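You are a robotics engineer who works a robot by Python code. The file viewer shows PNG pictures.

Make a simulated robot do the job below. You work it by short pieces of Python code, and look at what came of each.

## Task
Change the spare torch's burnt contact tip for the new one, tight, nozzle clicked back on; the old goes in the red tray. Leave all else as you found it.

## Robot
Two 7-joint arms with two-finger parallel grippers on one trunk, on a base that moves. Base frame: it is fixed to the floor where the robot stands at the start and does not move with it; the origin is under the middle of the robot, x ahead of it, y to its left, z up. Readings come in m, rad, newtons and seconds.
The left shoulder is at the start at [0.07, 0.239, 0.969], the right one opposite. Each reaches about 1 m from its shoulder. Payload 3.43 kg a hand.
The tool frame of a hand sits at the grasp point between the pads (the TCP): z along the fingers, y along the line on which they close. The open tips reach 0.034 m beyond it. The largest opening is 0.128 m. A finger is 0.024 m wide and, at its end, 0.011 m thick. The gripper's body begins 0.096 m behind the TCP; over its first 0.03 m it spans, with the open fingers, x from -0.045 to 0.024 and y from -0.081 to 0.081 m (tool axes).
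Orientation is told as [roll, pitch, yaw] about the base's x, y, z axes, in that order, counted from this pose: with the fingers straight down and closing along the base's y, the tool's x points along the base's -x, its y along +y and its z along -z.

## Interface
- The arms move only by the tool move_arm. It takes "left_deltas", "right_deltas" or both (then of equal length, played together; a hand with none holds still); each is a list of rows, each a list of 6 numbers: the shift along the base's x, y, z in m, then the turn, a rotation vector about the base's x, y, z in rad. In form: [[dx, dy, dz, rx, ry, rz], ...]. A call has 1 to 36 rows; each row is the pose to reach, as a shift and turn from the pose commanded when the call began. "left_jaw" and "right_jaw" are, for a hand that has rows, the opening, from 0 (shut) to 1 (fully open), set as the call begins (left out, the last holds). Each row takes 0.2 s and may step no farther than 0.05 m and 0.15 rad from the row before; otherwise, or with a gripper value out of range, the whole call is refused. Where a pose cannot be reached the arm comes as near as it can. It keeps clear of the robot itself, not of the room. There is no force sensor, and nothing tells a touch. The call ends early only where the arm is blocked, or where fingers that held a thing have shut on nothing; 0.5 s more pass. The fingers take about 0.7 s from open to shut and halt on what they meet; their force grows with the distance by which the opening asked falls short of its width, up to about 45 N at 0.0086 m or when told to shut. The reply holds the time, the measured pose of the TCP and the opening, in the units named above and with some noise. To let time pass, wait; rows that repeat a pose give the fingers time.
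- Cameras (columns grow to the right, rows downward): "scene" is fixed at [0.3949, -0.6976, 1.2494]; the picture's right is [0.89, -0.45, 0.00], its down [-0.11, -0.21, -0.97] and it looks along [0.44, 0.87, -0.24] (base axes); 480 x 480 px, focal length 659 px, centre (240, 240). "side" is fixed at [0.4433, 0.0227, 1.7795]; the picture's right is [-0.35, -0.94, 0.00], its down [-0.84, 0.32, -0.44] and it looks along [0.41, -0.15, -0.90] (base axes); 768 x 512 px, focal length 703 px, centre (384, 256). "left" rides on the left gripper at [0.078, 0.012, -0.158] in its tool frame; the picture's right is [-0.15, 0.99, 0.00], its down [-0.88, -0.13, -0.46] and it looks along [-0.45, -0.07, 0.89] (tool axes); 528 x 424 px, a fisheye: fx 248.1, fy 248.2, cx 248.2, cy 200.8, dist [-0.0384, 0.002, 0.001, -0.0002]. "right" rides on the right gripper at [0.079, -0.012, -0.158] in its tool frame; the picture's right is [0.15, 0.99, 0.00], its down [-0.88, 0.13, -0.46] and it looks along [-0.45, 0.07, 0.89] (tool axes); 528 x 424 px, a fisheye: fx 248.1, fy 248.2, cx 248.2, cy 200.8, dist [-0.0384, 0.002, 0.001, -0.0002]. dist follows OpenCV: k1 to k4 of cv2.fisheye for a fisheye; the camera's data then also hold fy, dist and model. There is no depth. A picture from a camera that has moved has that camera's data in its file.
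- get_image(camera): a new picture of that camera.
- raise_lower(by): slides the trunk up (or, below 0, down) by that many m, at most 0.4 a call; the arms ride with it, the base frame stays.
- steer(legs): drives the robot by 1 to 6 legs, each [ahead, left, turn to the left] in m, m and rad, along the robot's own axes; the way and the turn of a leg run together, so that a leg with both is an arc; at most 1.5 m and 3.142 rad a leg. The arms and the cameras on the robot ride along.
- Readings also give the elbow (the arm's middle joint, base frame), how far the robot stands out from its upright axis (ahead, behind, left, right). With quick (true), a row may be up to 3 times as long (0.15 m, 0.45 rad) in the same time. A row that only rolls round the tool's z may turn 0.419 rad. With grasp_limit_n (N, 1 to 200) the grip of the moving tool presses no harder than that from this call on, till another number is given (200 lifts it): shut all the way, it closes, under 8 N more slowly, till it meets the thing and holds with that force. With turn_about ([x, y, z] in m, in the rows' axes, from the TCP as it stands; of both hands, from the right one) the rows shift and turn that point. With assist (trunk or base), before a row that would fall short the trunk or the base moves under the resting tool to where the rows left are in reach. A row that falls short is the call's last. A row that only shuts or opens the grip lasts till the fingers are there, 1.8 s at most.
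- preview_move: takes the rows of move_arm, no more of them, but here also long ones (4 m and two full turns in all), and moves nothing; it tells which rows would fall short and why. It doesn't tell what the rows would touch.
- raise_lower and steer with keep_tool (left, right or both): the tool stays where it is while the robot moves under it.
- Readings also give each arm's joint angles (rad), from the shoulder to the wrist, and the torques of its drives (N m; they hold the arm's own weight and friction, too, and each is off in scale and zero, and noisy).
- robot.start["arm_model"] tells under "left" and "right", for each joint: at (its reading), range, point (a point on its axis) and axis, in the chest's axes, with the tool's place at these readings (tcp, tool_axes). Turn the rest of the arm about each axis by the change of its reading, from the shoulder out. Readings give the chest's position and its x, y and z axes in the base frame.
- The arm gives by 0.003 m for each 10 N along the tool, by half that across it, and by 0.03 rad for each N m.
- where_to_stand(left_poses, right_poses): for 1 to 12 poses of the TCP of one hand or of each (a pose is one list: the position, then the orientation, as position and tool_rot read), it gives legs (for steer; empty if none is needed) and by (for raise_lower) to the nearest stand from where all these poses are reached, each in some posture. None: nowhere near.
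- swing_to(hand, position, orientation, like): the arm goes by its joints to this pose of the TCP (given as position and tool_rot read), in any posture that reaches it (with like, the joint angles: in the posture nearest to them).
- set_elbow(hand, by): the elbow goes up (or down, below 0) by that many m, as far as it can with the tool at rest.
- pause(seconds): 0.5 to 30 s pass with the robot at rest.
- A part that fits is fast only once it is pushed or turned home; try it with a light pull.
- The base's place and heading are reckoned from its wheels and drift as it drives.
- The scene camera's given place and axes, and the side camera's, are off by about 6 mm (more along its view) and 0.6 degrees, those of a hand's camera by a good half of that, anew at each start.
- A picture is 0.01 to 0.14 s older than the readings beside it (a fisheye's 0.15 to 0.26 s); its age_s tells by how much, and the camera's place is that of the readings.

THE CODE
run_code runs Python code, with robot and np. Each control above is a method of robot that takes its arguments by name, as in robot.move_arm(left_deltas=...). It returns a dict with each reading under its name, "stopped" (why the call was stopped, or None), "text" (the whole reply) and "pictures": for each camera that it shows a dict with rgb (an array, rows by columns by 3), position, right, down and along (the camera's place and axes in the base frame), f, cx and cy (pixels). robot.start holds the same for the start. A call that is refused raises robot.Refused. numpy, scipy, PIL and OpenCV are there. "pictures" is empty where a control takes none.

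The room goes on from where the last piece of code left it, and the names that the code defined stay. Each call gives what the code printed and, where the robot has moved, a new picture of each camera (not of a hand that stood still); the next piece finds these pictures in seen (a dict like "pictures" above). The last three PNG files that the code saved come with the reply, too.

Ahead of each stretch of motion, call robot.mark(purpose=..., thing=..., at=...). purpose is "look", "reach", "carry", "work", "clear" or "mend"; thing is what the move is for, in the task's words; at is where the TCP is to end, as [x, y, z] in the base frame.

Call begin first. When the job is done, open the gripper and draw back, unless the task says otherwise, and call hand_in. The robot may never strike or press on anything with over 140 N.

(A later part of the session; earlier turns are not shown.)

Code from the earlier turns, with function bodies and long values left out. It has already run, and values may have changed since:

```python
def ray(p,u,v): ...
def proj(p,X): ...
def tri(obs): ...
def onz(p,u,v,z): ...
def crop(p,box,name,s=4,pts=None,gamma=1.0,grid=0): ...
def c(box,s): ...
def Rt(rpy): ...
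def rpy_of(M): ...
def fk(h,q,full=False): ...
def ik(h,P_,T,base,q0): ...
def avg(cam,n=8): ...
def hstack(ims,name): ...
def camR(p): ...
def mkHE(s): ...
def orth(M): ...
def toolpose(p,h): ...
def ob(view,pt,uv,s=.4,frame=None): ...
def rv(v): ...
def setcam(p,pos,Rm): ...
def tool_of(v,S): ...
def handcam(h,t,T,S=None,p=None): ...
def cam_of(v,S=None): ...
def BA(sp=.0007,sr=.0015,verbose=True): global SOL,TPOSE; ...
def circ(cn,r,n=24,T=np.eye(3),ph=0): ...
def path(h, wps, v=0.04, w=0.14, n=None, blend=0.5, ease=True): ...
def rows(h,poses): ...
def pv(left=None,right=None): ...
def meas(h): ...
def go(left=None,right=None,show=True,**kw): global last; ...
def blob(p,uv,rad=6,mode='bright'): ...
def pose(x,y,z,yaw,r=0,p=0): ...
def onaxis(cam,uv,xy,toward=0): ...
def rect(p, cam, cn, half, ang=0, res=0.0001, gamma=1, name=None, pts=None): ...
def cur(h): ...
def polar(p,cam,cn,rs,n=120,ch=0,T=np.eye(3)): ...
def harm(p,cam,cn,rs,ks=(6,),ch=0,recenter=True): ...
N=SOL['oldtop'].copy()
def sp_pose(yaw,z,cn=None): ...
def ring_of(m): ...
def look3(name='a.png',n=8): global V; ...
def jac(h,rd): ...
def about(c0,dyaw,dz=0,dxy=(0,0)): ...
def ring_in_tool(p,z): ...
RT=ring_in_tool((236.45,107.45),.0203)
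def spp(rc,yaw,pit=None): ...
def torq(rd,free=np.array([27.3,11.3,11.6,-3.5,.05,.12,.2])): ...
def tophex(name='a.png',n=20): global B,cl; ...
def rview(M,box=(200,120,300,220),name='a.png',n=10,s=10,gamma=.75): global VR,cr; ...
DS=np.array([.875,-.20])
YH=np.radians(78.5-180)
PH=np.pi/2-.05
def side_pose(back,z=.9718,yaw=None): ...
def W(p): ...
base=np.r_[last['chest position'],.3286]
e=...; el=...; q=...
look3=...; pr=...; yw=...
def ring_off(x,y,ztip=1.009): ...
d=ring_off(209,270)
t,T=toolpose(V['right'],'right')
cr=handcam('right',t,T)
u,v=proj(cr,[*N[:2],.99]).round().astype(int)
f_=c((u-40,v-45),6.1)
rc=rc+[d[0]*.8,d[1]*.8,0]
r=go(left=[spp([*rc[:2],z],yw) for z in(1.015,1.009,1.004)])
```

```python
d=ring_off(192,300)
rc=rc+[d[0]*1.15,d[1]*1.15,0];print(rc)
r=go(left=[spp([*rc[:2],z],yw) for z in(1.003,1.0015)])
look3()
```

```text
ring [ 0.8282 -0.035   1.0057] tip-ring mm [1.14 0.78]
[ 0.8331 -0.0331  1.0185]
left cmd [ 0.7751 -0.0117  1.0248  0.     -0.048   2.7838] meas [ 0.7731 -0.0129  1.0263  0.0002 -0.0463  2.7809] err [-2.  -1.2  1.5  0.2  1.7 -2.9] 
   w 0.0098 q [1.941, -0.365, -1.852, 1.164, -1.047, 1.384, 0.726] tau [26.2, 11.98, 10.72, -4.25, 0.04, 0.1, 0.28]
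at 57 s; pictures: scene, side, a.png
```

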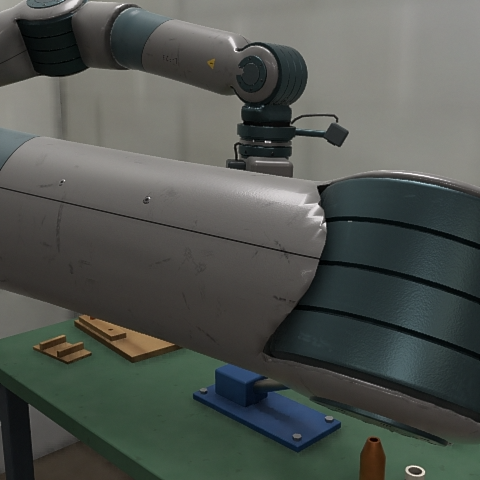

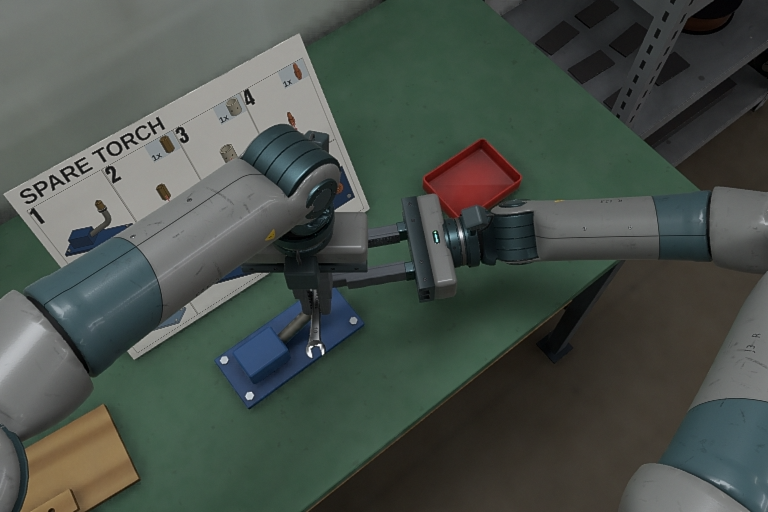

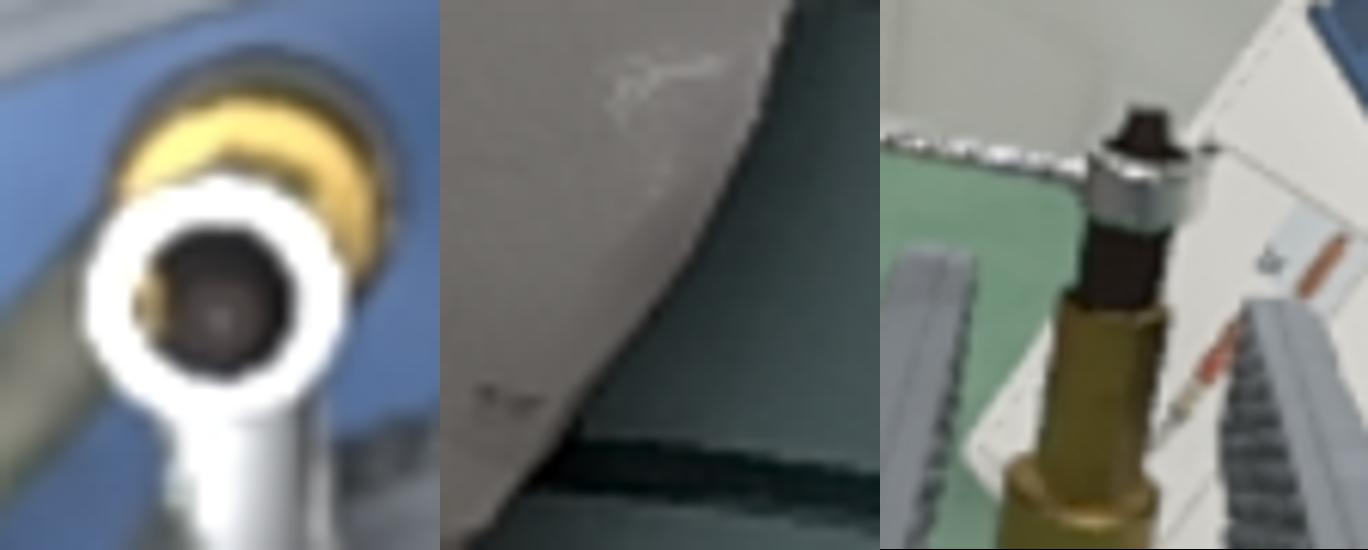

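```python
d=ring_off(221,317)
rc=rc+[d[0],d[1],0];print(rc)
robot.mark(purpose='work',thing='burnt contact tip',at=spp([*rc[:2],.994],yw)[:3].tolist())
r=go(left=[spp([*rc[:2],z],yw+a) for z,a in((1.0005,.03),(.9998,0),(.999,-.03))])
look3();print(torq(r))
```

```text
ring [ 0.8311 -0.0345  1.0031] tip-ring mm [-0.45 -0.53]
[ 0.8327 -0.0337  1.0185]
left cmd [ 0.7753 -0.0105  1.0223  0.     -0.048   2.7538] meas [ 0.7737 -0.0101  1.025   0.0025 -0.0415  2.752 ] err [-1.6  0.4  2.7  2.5  6.5 -1.8] 
   w 0.0098 q [1.951, -0.363, -1.866, 1.166, -1.035, 1.37, 0.689] tau [25.43, 13.43, 8.28, -3.71, -0.23, 0.55, 0.31]
(array([ 2.05,  4.87, -5.33, -0.6 ,  0.46,  0.14]), 'about tip', np.float64(-0.19))
at 58 s; pictures: scene, side, a.png
```

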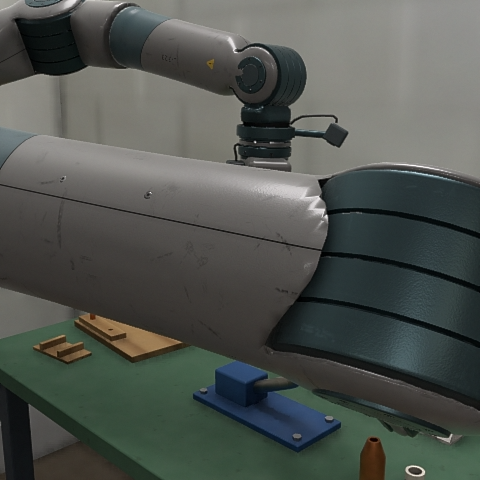

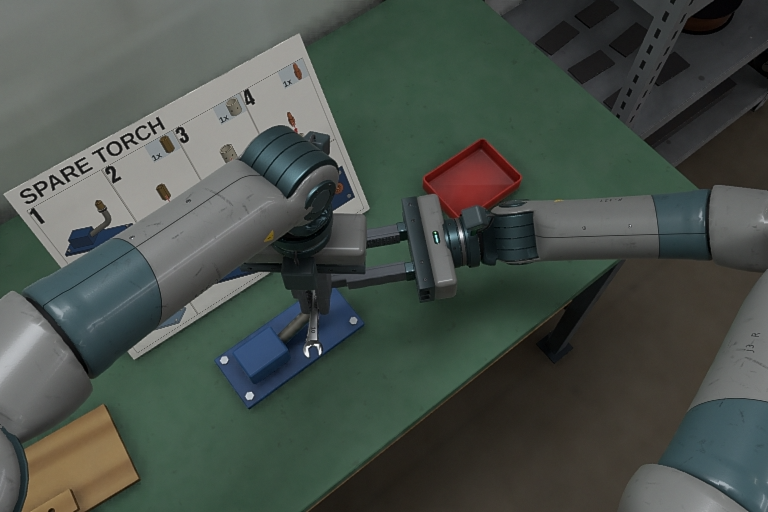

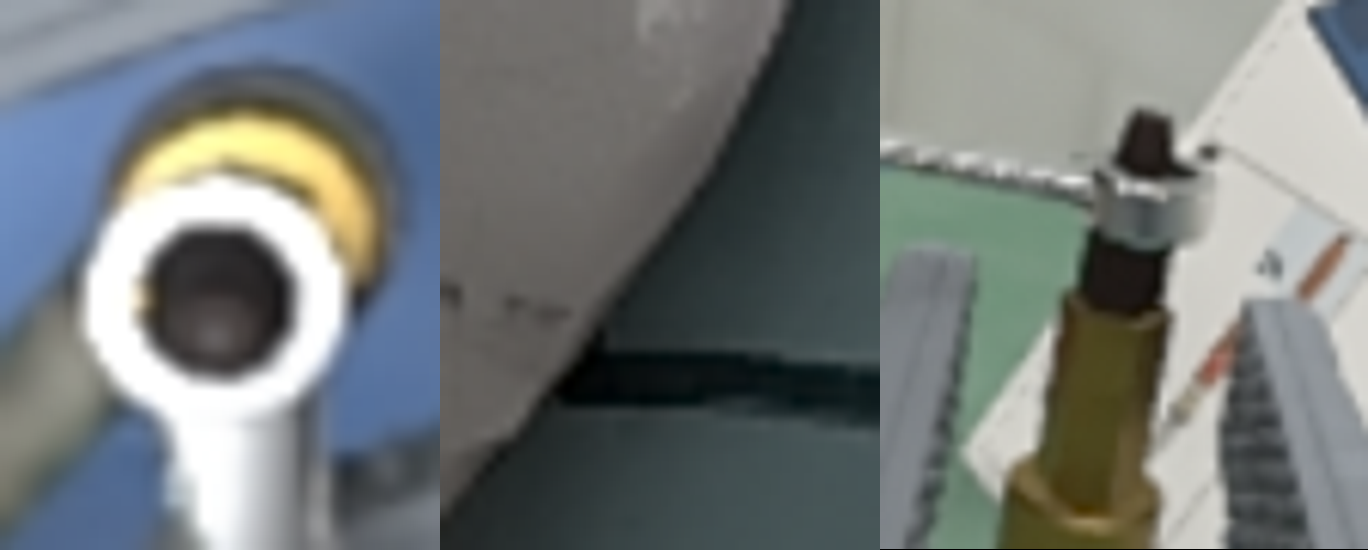

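```python
rc=np.array([rc[0]-.0007,rc[1]-.0008,.9938])
r=go(left=[spp([*rc[:2],z],np.radians(a)) for z,a in((.9965,158.5),(.994,158),(.9938,154),(.9938,148),(.9938,142),(.9938,138))])
look3();print(torq(r))
```

```text
left cmd [ 0.7858  0.0067  1.0171  0.     -0.048   2.4086] meas [ 0.7837  0.0073  1.0204 -0.0036 -0.0422  2.4109] err [-2.1  0.6  3.3 -3.6  5.8  2.4] 
   w 0.0098 q [1.916, -0.335, -1.843, 1.169, -1.101, 1.401, 0.349] tau [25.44, 10.01, 8.68, -3.1, 0.08, 0.63, 0.12]
(array([ 3.72, -1.64, -5.5 ,  0.87,  1.19, -0.06]), 'about tip', np.float64(-0.14))
at 60 s; pictures: scene, left, side, a.png
```

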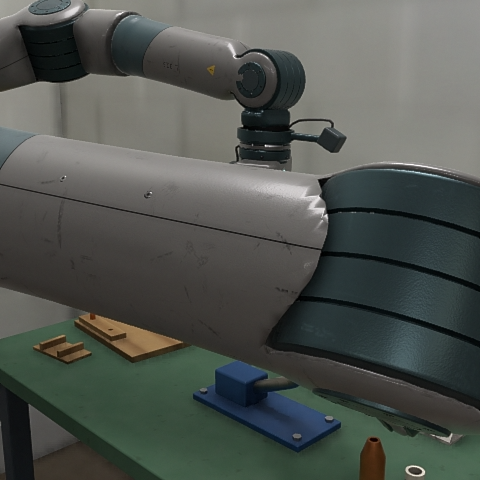

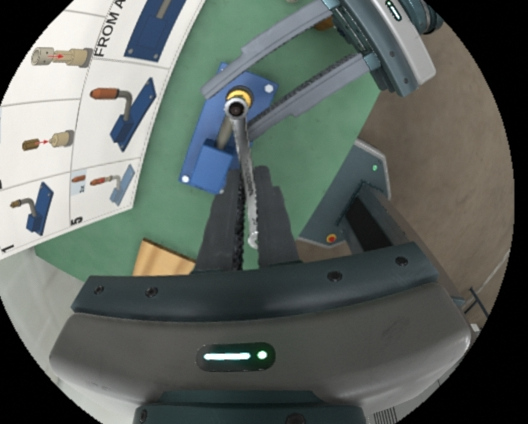

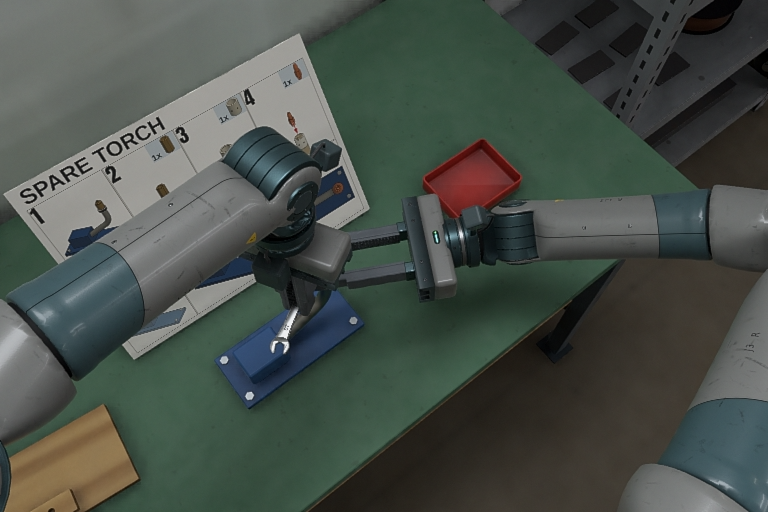

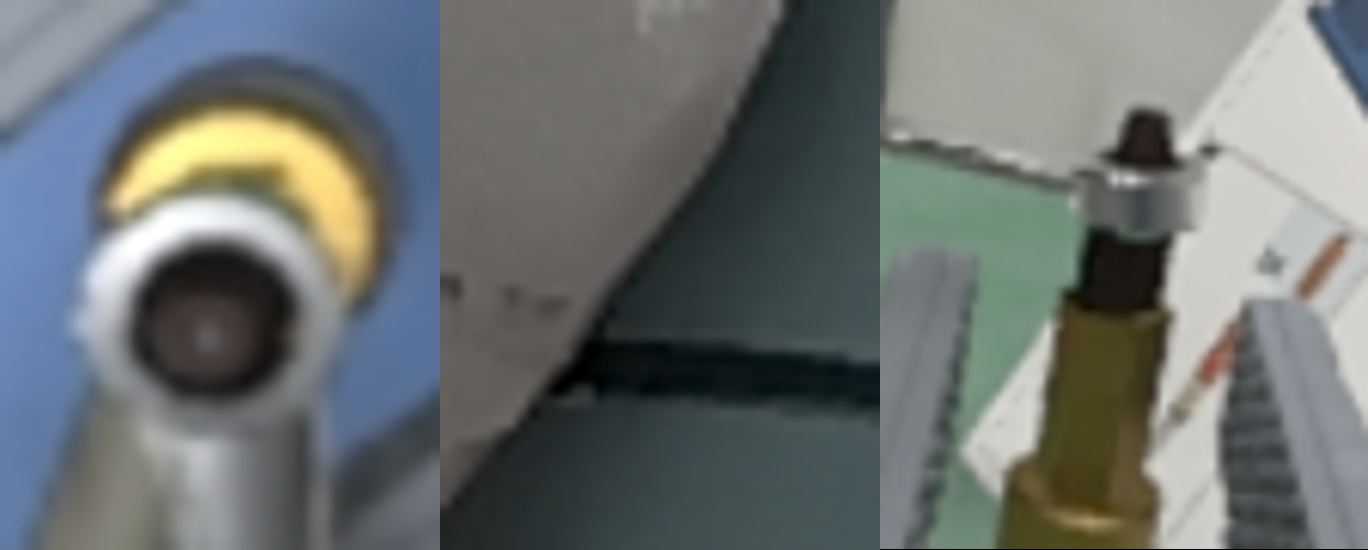

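```python
B={k:avg(k,20) for k in['right','left','side']}
crop(B['right'],(110,90,300,240),'a.png',7,gamma=.75)
crop(B['left'],(205,80,285,260),'b.png',6,gamma=.9)
crop(B['side'],(260,290,320,365),'c.png',10,gamma=.8)
```

```text
at 60 s; pictures: a.png, b.png, c.png
```

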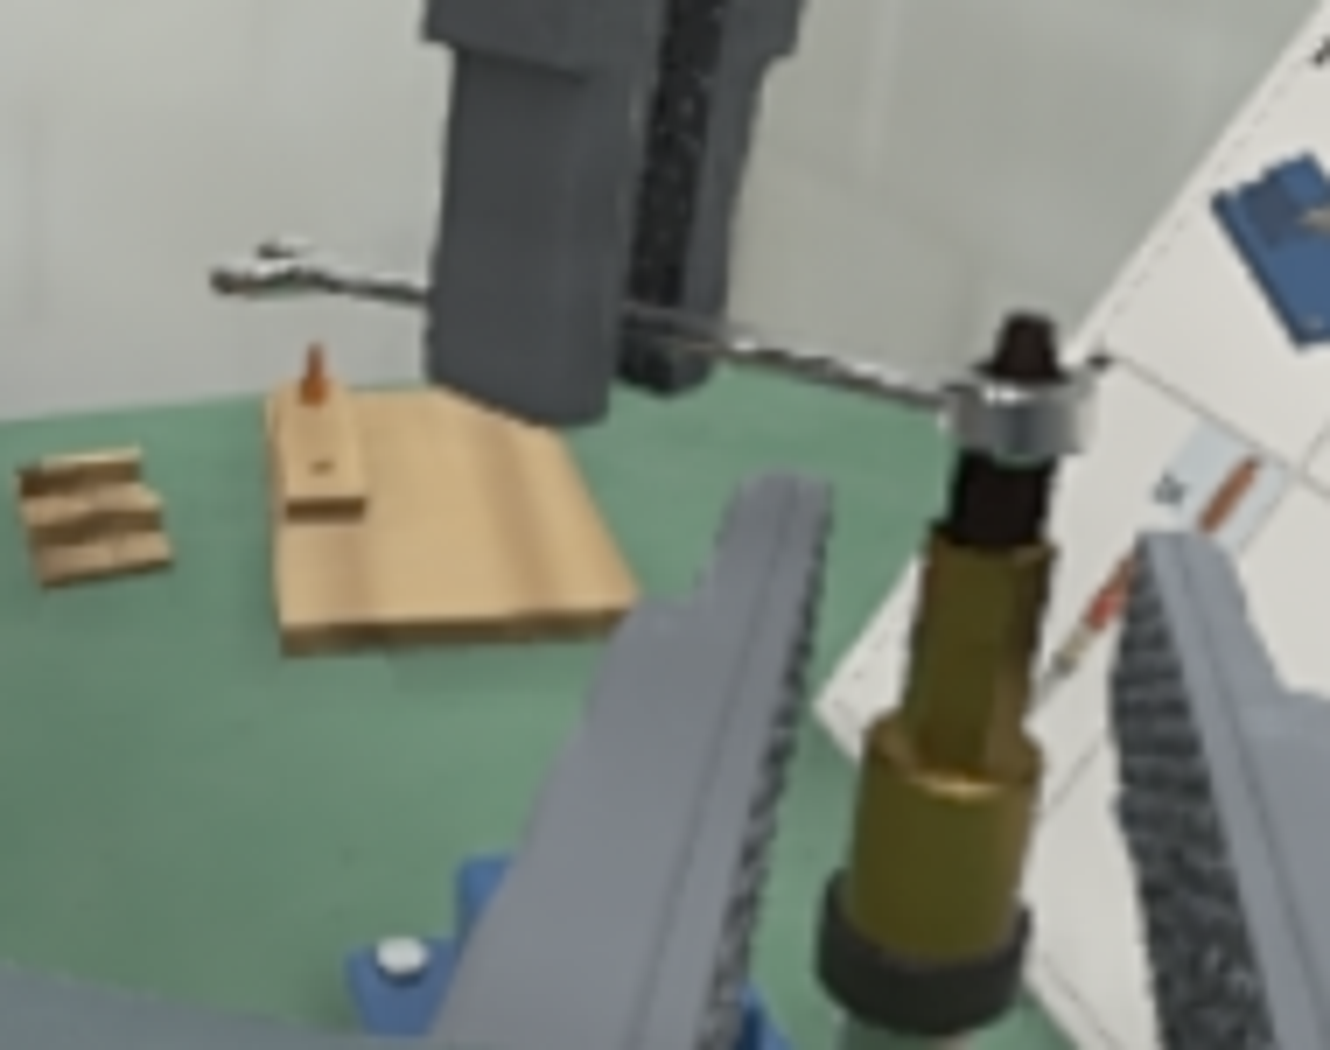

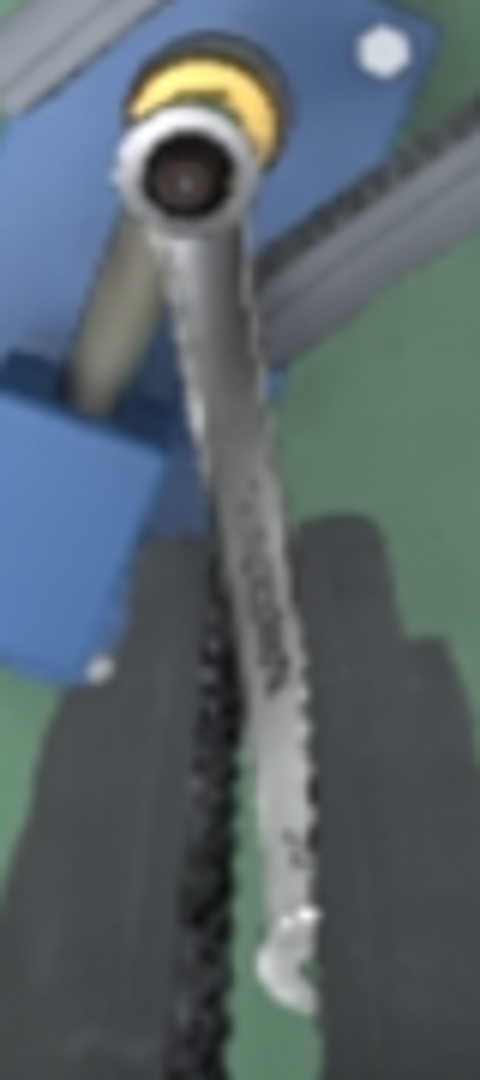

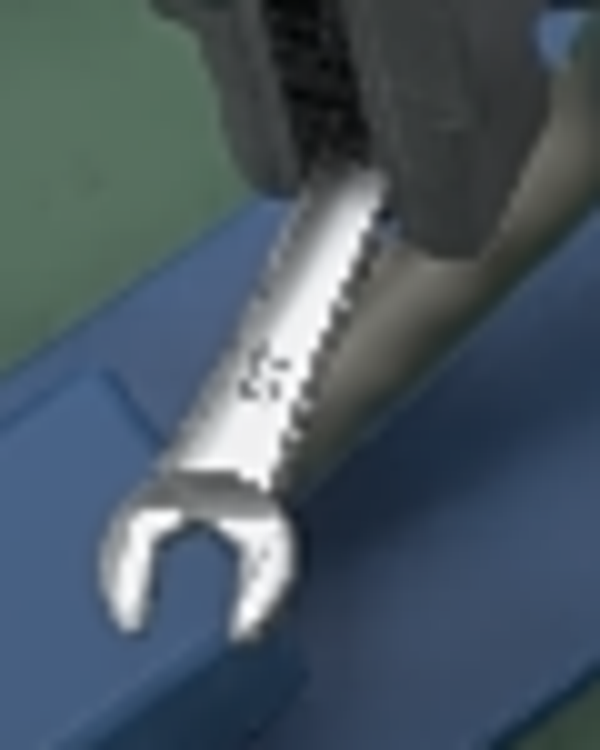

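```python
tl,Tl=toolpose(B['left'],'left');cr=handcam('right',*toolpose(B['right'],'right'));f_=c((110,90),7)
def on_tool_y(cam,uv,y):
    o,d=ray(cam,*uv);o=Tl.T@(o-tl);d=Tl.T@d;return o+d*(y-o[1])/d[1]
pts=np.array([on_tool_y(cr,f_(*xy),y) for xy,y in(((340,285),.0062),((415,298),.0052),((750,351),.0046),((925,400),.0046))]);print(pts,np.polyfit(pts[:,0],pts[:,2],1))
print('ring top',on_tool_y(cr,f_(1020,378),0),onaxis(cr,f_(1020,378),N),'tip top',onaxis(cr,f_(1031,318),N))
print(blob(B['left'],(236.2,109.3),9,'dark'))
for z in(.013,.014,.015):print(ring_in_tool((236.2,109.3),z))
```

```text
[[-0.0386  0.0062  0.0298]
 [-0.024   0.0052  0.0281]
 [ 0.0311  0.0046  0.0193]
 [ 0.0543  0.0046  0.0174]] [-0.1396  0.0244]
ring top [0.0624 0.     0.013 ] [ 0.83   -0.0332  1.0046] tip top [ 0.83   -0.0332  1.0113]
(np.float64(236.60692585851507), np.float64(109.85375204459017))
[ 0.0623 -0.0002  0.013 ]
[ 0.0622 -0.0002  0.014 ]
[ 0.0621 -0.0003  0.015 ]
at 60 s; pictures: none, as the robot has not moved
```

```python
RT=np.array([.0622,-.0001,.0138]);PIT=.138
rc=ring_of(cur('left'));print(rc);rc[2]=1.0007
def ringz():
    # ring top and tip top heights from the right camera, by template against the reference picture
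    pass
rws=[spp(rc,np.radians(a),p) for a,p in((137,.08),(135,.115),(132,PIT),(129.5,PIT),(127,PIT),(129.5,PIT))]
pv(left=rws)
robot.mark(purpose='mend',thing='spanner',at=rws[-1][:3].tolist())
V_prev=V
r=go(left=rws)
def look2(name='a.png',n=10):
    global V,V_prev
    V_prev=V;V={k:avg(k,n) for k in['left','right']}
    hstack([crop(V['left'],(217,80,257,130),None,11,gamma=.9),crop(V_prev['right'],(235,128,275,178),None,11,gamma=.7),crop(V['right'],(235,128,275,178),None,11,gamma=.7)],name)
look2();print(torq(r),ring_of(r['left_m']))
```

```text
[ 0.8316 -0.0343  1.0003]
every row is in reach
left cmd [ 0.7935  0.0117  1.0229  0.     -0.138   2.2602] meas [ 0.791   0.0134  1.0263 -0.0005 -0.1327  2.2604] err [-2.5  1.7  3.4 -0.5  5.3  0.1] 
   w 0.0098 q [1.895, -0.391, -1.84, 1.03, -1.091, 1.534, 0.127] tau [25.5, 11.13, 8.58, -3.39, -0.04, 0.77, 0.23]
(array([ 3.84, -0.17, -5.  ,  0.77,  1.25,  0.1 ]), 'about tip', np.float64(-0.07)) [ 0.8291 -0.0327  1.0044]
at 62 s; pictures: scene, left, side, a.png
```

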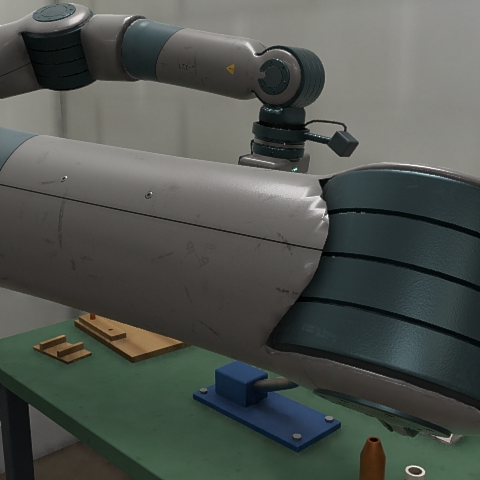

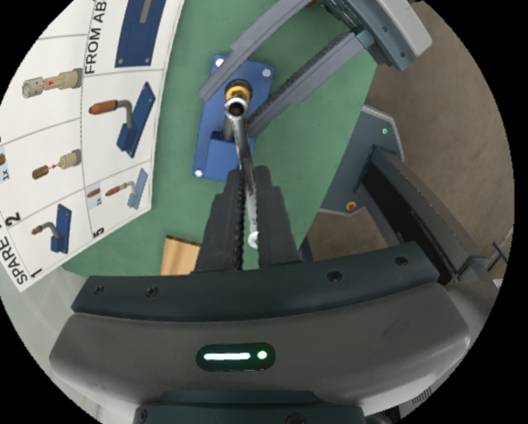

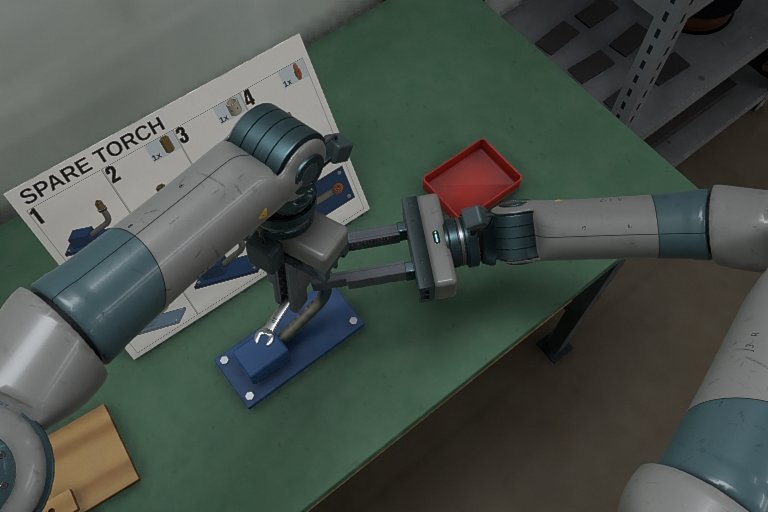

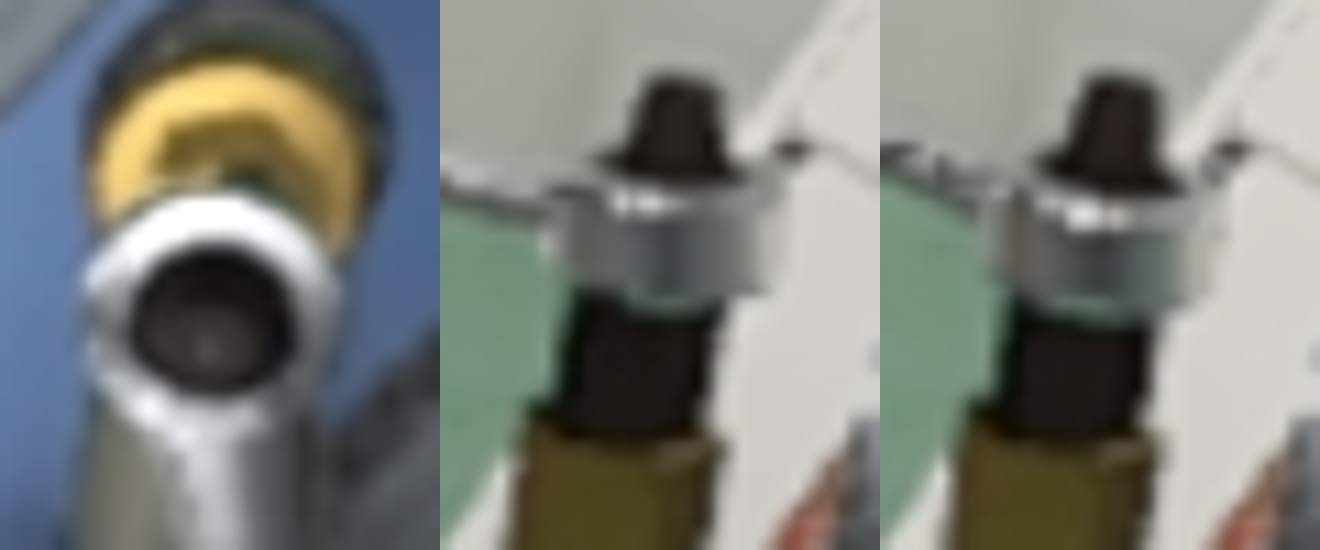

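```python
B={k:avg(k,30) for k in['right','left']}
def hl(p,uv):
    u,v=uv;g=p['rgb'].mean(2);x0,y0=int(u)-2,int(v)-2;s=g[y0:y0+5,x0:x0+5];print(s.round(0))
    w=np.clip(s-np.percentile(s,50),0,None);yy,xx=np.mgrid[:5,:5];return (w*xx).sum()/w.sum()+x0+.5,(w*yy).sum()/w.sum()+y0+.5
print(hl(B['left'],(217+208/11,80+343/11)))
ring_off(208,343)
tl,Tl=toolpose(B['left'],'left');cl=handcam('left',tl,Tl);rg=tl+Tl@RT
M=np.vstack([[rg+[0,0,.0062]],circ(rg,.0055),circ(rg-[0,0,.0448],.0105),circ(rg-[0,0,.0448],.0075,6,ph=np.radians(39.5)),circ(rg-[0,0,.0684],.0132)])
crop(B['left'],(217,75,257,125),'a.png',22,proj(cl,M),.7)
```

```text
[[42. 44. 46. 46. 44.]
 [44. 47. 55. 53. 47.]
 [45. 50. 65. 62. 50.]
 [45. 49. 63. 61. 52.]
 [40. 44. 49. 48. 46.]]
(np.float64(236.00835436951556), np.float64(111.79883399447048))
ring [ 0.8291 -0.0327  1.0044] tip-ring mm [0.03 0.27]
at 62 s; pictures: a.png
```

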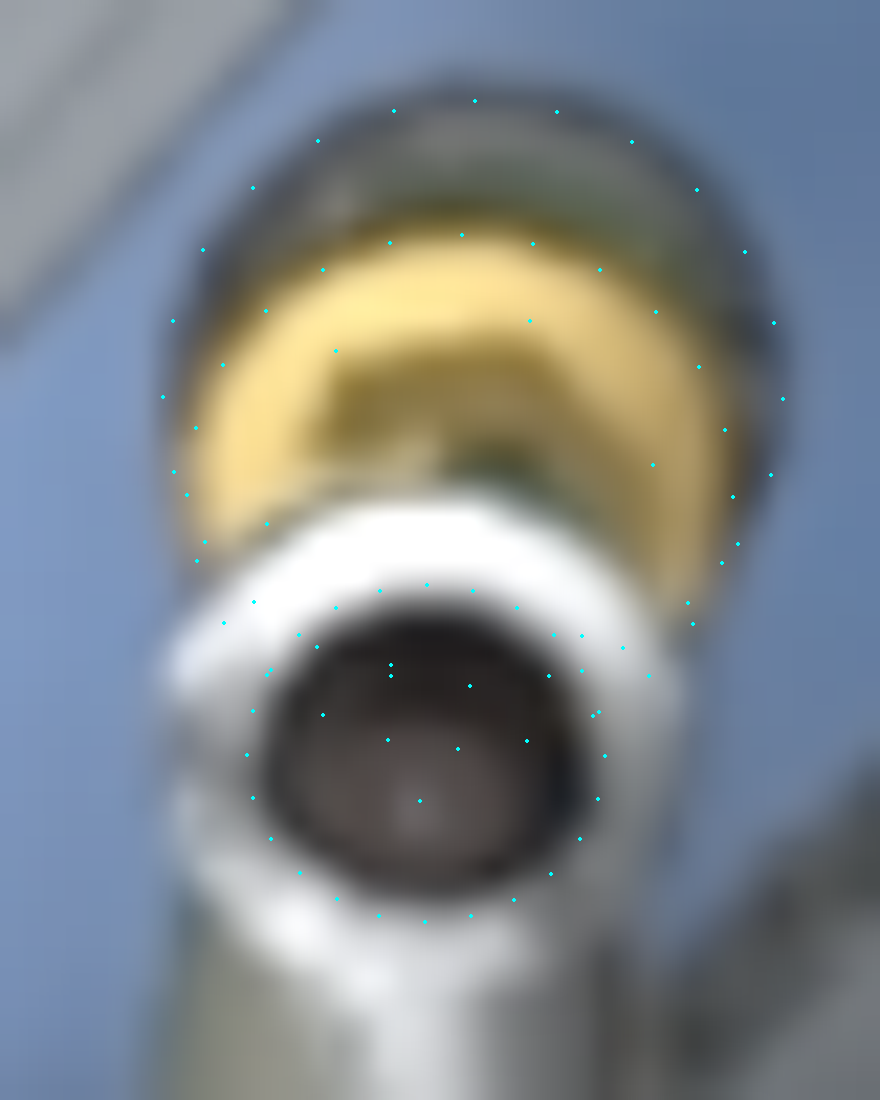

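```python
r=go(left=[spp(rc+[dx,dy,0],np.radians(a)) for dx,dy,a in((.0002,.0005,131),(.0004,.001,130.5),(.0005,.0014,129))])
look2();print(torq(r),ring_of(r['left_m']))
def auto_off():
    g=V['left']['rgb'].mean(2);s=g[108:114,233:240];j,i=np.unravel_index(np.argmax(s*(s<110)),s.shape);u,v=233+i,108+j
    s=g[v-1:v+2,u-1:u+2];du=(s[:,0].sum()-s[:,2].sum())/2/(s[:,0].sum()-2*s[:,1].sum()+s[:,2].sum());dv=(s[0].sum()-s[2].sum())/2/(s[0].sum()-2*s[1].sum()+s[2].sum())
    print('hl',(u+.5+du-217)*11,(v+.5+dv-80)*11);return ring_off((u+.5+du-217)*11,(v+.5+dv-80)*11,ring_of(meas('left'))[2]+.0064)
auto_off()
```

```text
left cmd [ 0.7944  0.0134  1.0229  0.     -0.138   2.2515] meas [ 0.7925  0.0114  1.0271  0.0012 -0.1306  2.2535] err [-1.9 -2.   4.1  1.2  7.4  2.1] 
   w 0.0098 q [1.895, -0.391, -1.84, 1.03, -1.093, 1.536, 0.12] tau [25.13, 12.18, 8.35, -3.47, -0.3, 1.1, 0.29]
(array([ 3.26,  1.9 , -5.19,  0.71,  1.07,  0.15]), 'about tip', np.float64(-0.07)) [ 0.8304 -0.035   1.0053]
hl 206.95366528354083 351.8093333333334
ring [ 0.8304 -0.035   1.0053] tip-ring mm [-0.02  0.39]
at 63 s; pictures: scene, side, a.png
```

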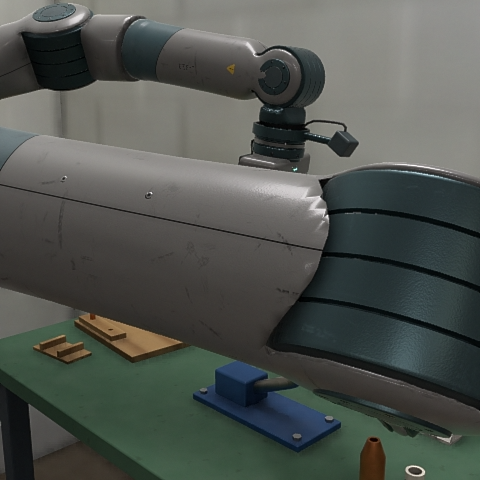

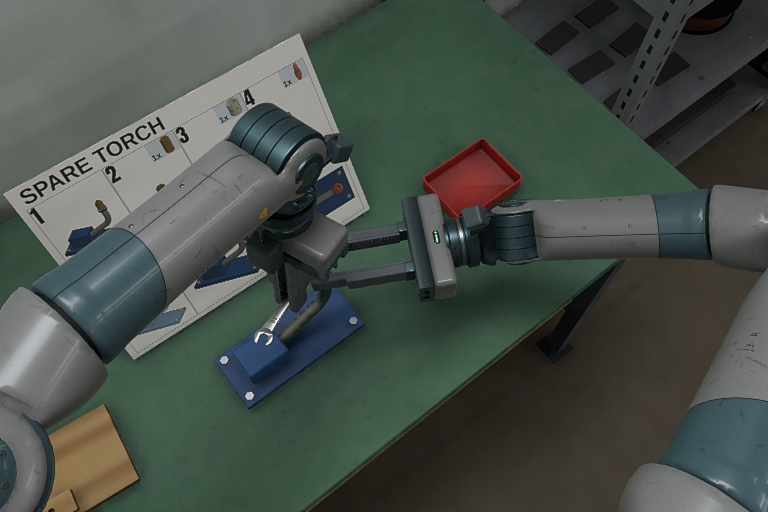

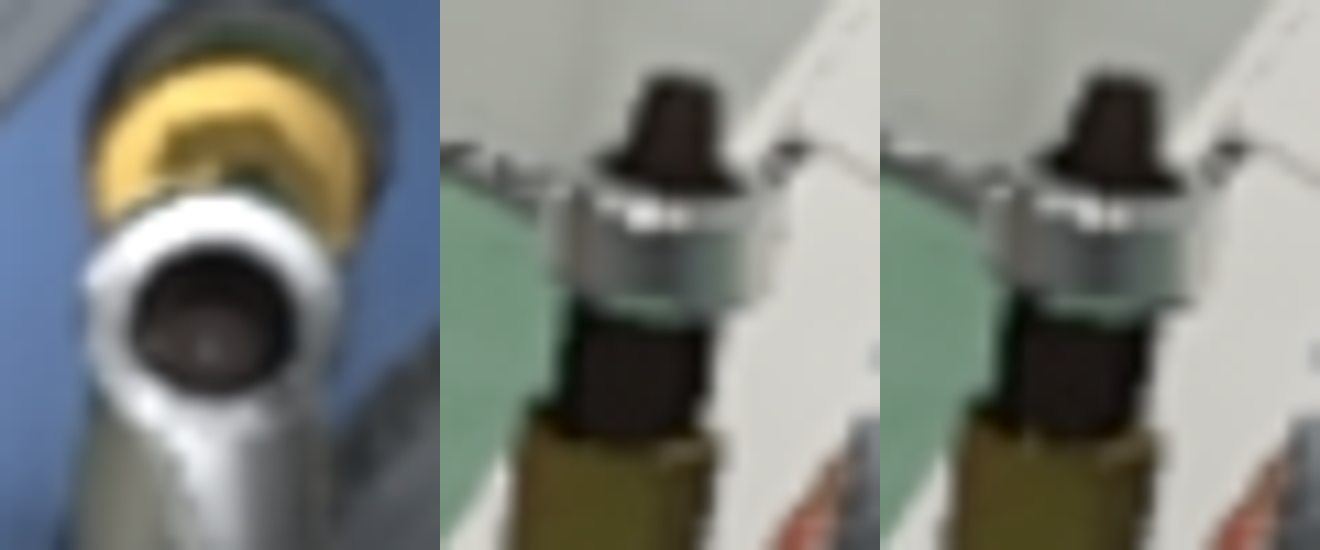

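```python
robot.mark(purpose='work',thing='tip holder',at=cur('right')[:3].tolist())
cR=cur('right')+[0,0,.0028,0,0,0]
rc=np.array([.8318,-.0348,1.0012])
r=go(left=[spp(rc,np.radians(a)) for a in(130,132.5,135,137.5)],right=[cR]*4,right_jaw=0)
look2();print(torq(r),ring_of(r['left_m']));auto_off()
hstack([crop(V['right'],(205,120,295,240),None,7,gamma=.7),crop(V['left'],(195,50,295,170),None,7)],'b.png')
```

```text
left cmd [ 0.7877  0.0055  1.0234  0.     -0.138   2.3998] meas [ 0.7865  0.0063  1.0267  0.0009 -0.1319  2.4004] err [-1.2  0.8  3.3  0.9  6.1  0.6] 
   w 0.0098 q [1.901, -0.394, -1.841, 1.037, -1.066, 1.524, 0.274] tau [25.67, 11.23, 9.21, -2.31, 0.36, 0.66, 0.24]
right cmd [ 0.8263 -0.0529  0.9756  0.      1.5208 -1.7715] meas [ 0.8266 -0.0516  0.974   0.0032  1.5177 -1.7685] err [ 0.3  1.3 -1.6  3.2 -3.1  3.1] 
   w 0.0134 q [1.499, 1.401, -2.073, 1.941, 0.529, 0.623, -2.475] tau [16.73, 2.02, 11.77, 1.45, 1.44, 2.06, -0.23]
(array([-2.93,  3.25, -4.71, -0.35, -0.05,  0.07]), 'about tip', np.float64(0.04)) [ 0.8307 -0.0341  1.0048]
hl 207.63070539419095 361.9590792838875
ring [ 0.8307 -0.0341  1.0048] tip-ring mm [-0.5   0.85]
at 64 s; pictures: scene, right, left, side, a.png, b.png
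```

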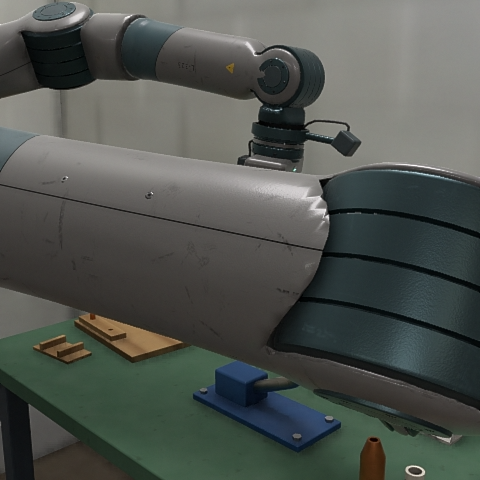

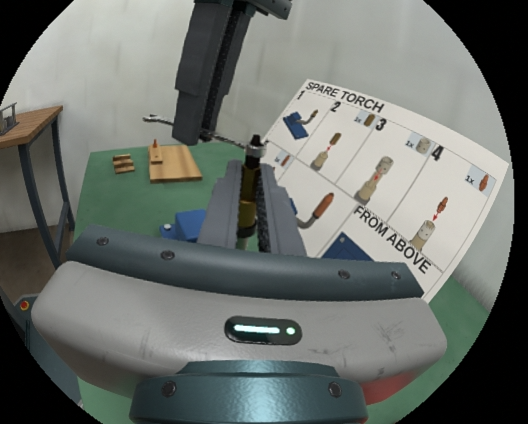

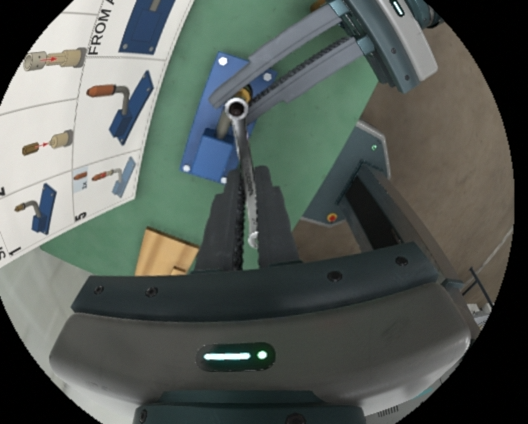

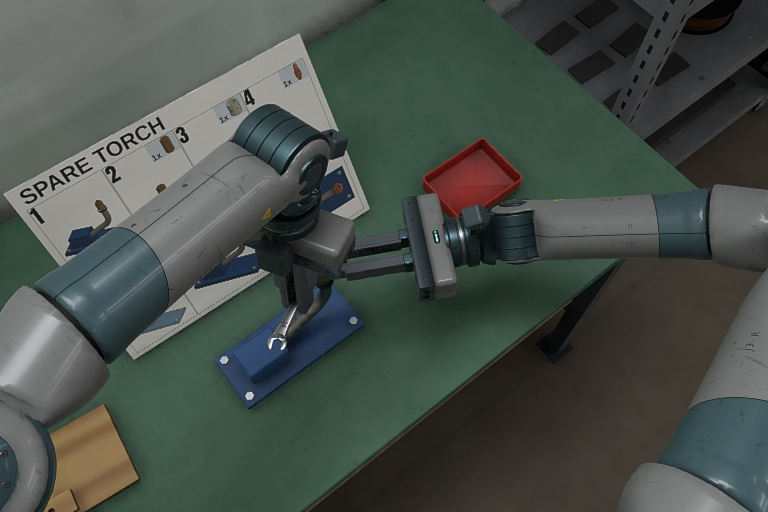

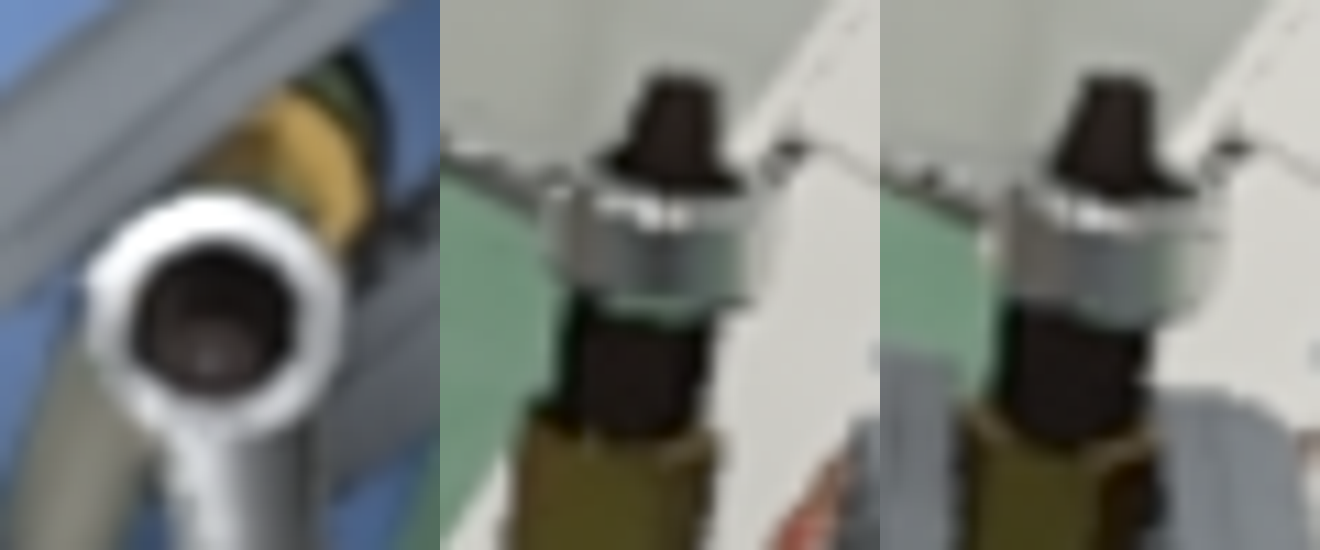

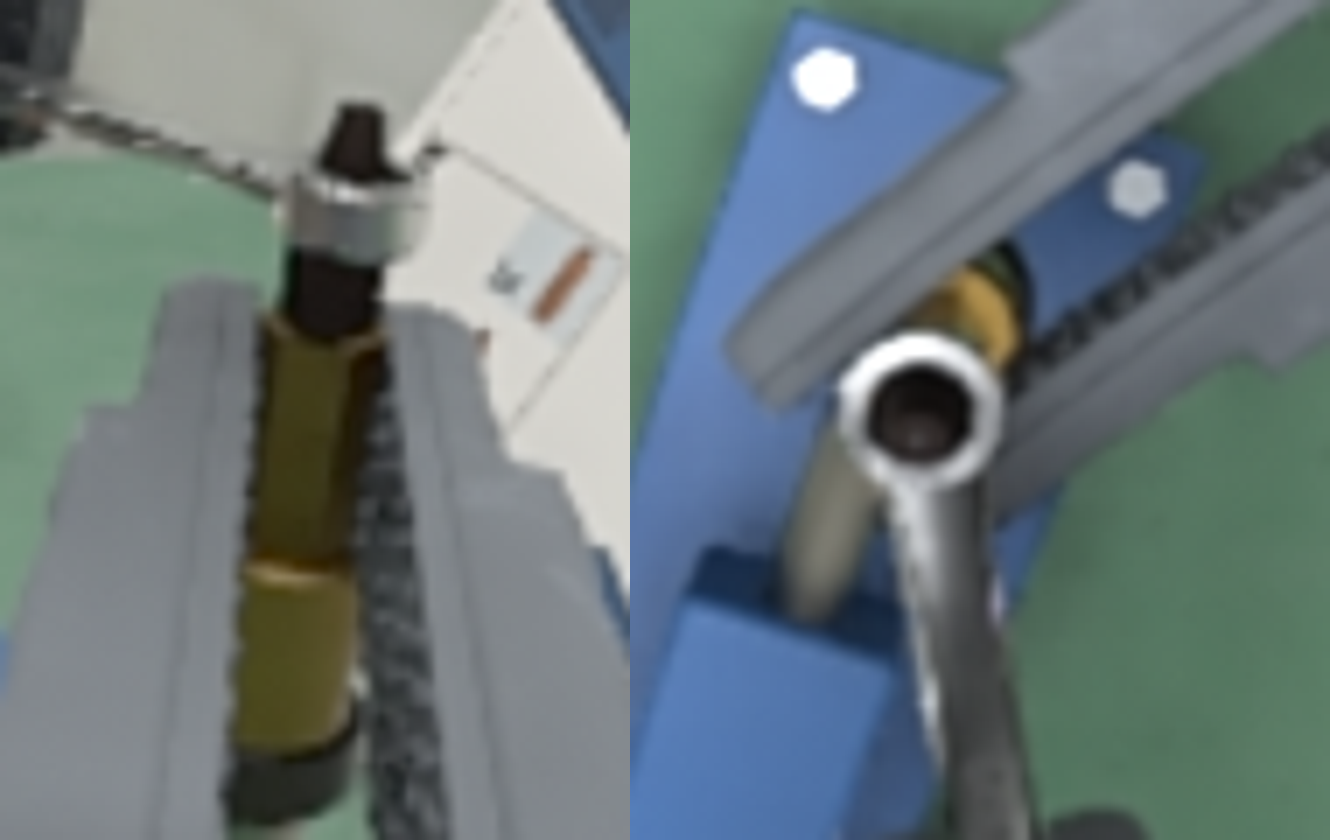

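```python
B={k:avg(k,30) for k in['right']}
t,T=toolpose(B['right'],'right');cr=handcam('right',t,T);f_=c((235,128),11)
top=onaxis(cr,f_(1120-880,85),N);print(top)
ims=[]
for ang in(22,30,38):
    M=np.vstack([circ(top-[0,0,dz],.0075,6,ph=np.radians(ang))[3:6] for dz in(.0247,.035,.045)]+[circ(top-[0,0,.0247],.00577,6,ph=np.radians(ang))[3:6]])
    ims.append(crop(B['right'],(236,150,266,205),None,15,proj(cr,M),.55))
hstack(ims,'a.png')
```

```text
[ 0.8301 -0.0333  1.011 ]
at 64 s; pictures: a.png
```

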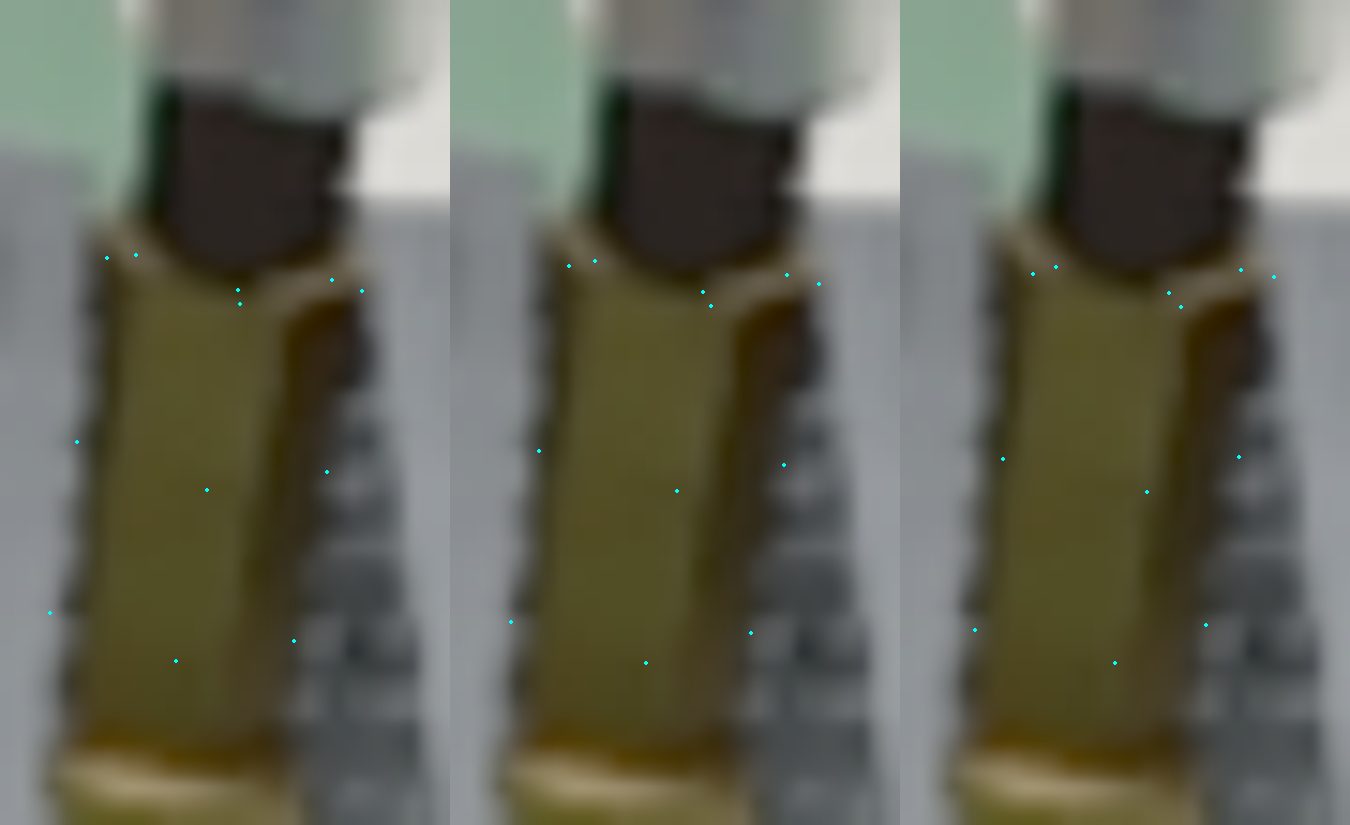

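```python
B['left']=avg('left',40)
tl,Tl=toolpose(B['left'],'left');cl=handcam('left',tl,Tl);rg=tl+Tl@RT+[-.0005,.0008,0]
ims=[crop(B['left'],(228,82,256,110),None,16,None,.6)]
for ang in(19,39):
    M=np.vstack([circ(rg-[0,0,.0448],.0108),circ(rg-[0,0,.0448],.0075,6,ph=np.radians(ang))])
    ims.append(crop(B['left'],(228,82,256,110),None,16,proj(cl,M),.6))
hstack(ims,'a.png')
hstack([crop(V_prev['right'],(236,150,266,205),None,18,None,.5),crop(B['right'],(236,150,266,205),None,18,None,.5)],'b.png')
```

```text
at 64 s; pictures: a.png, b.png
```

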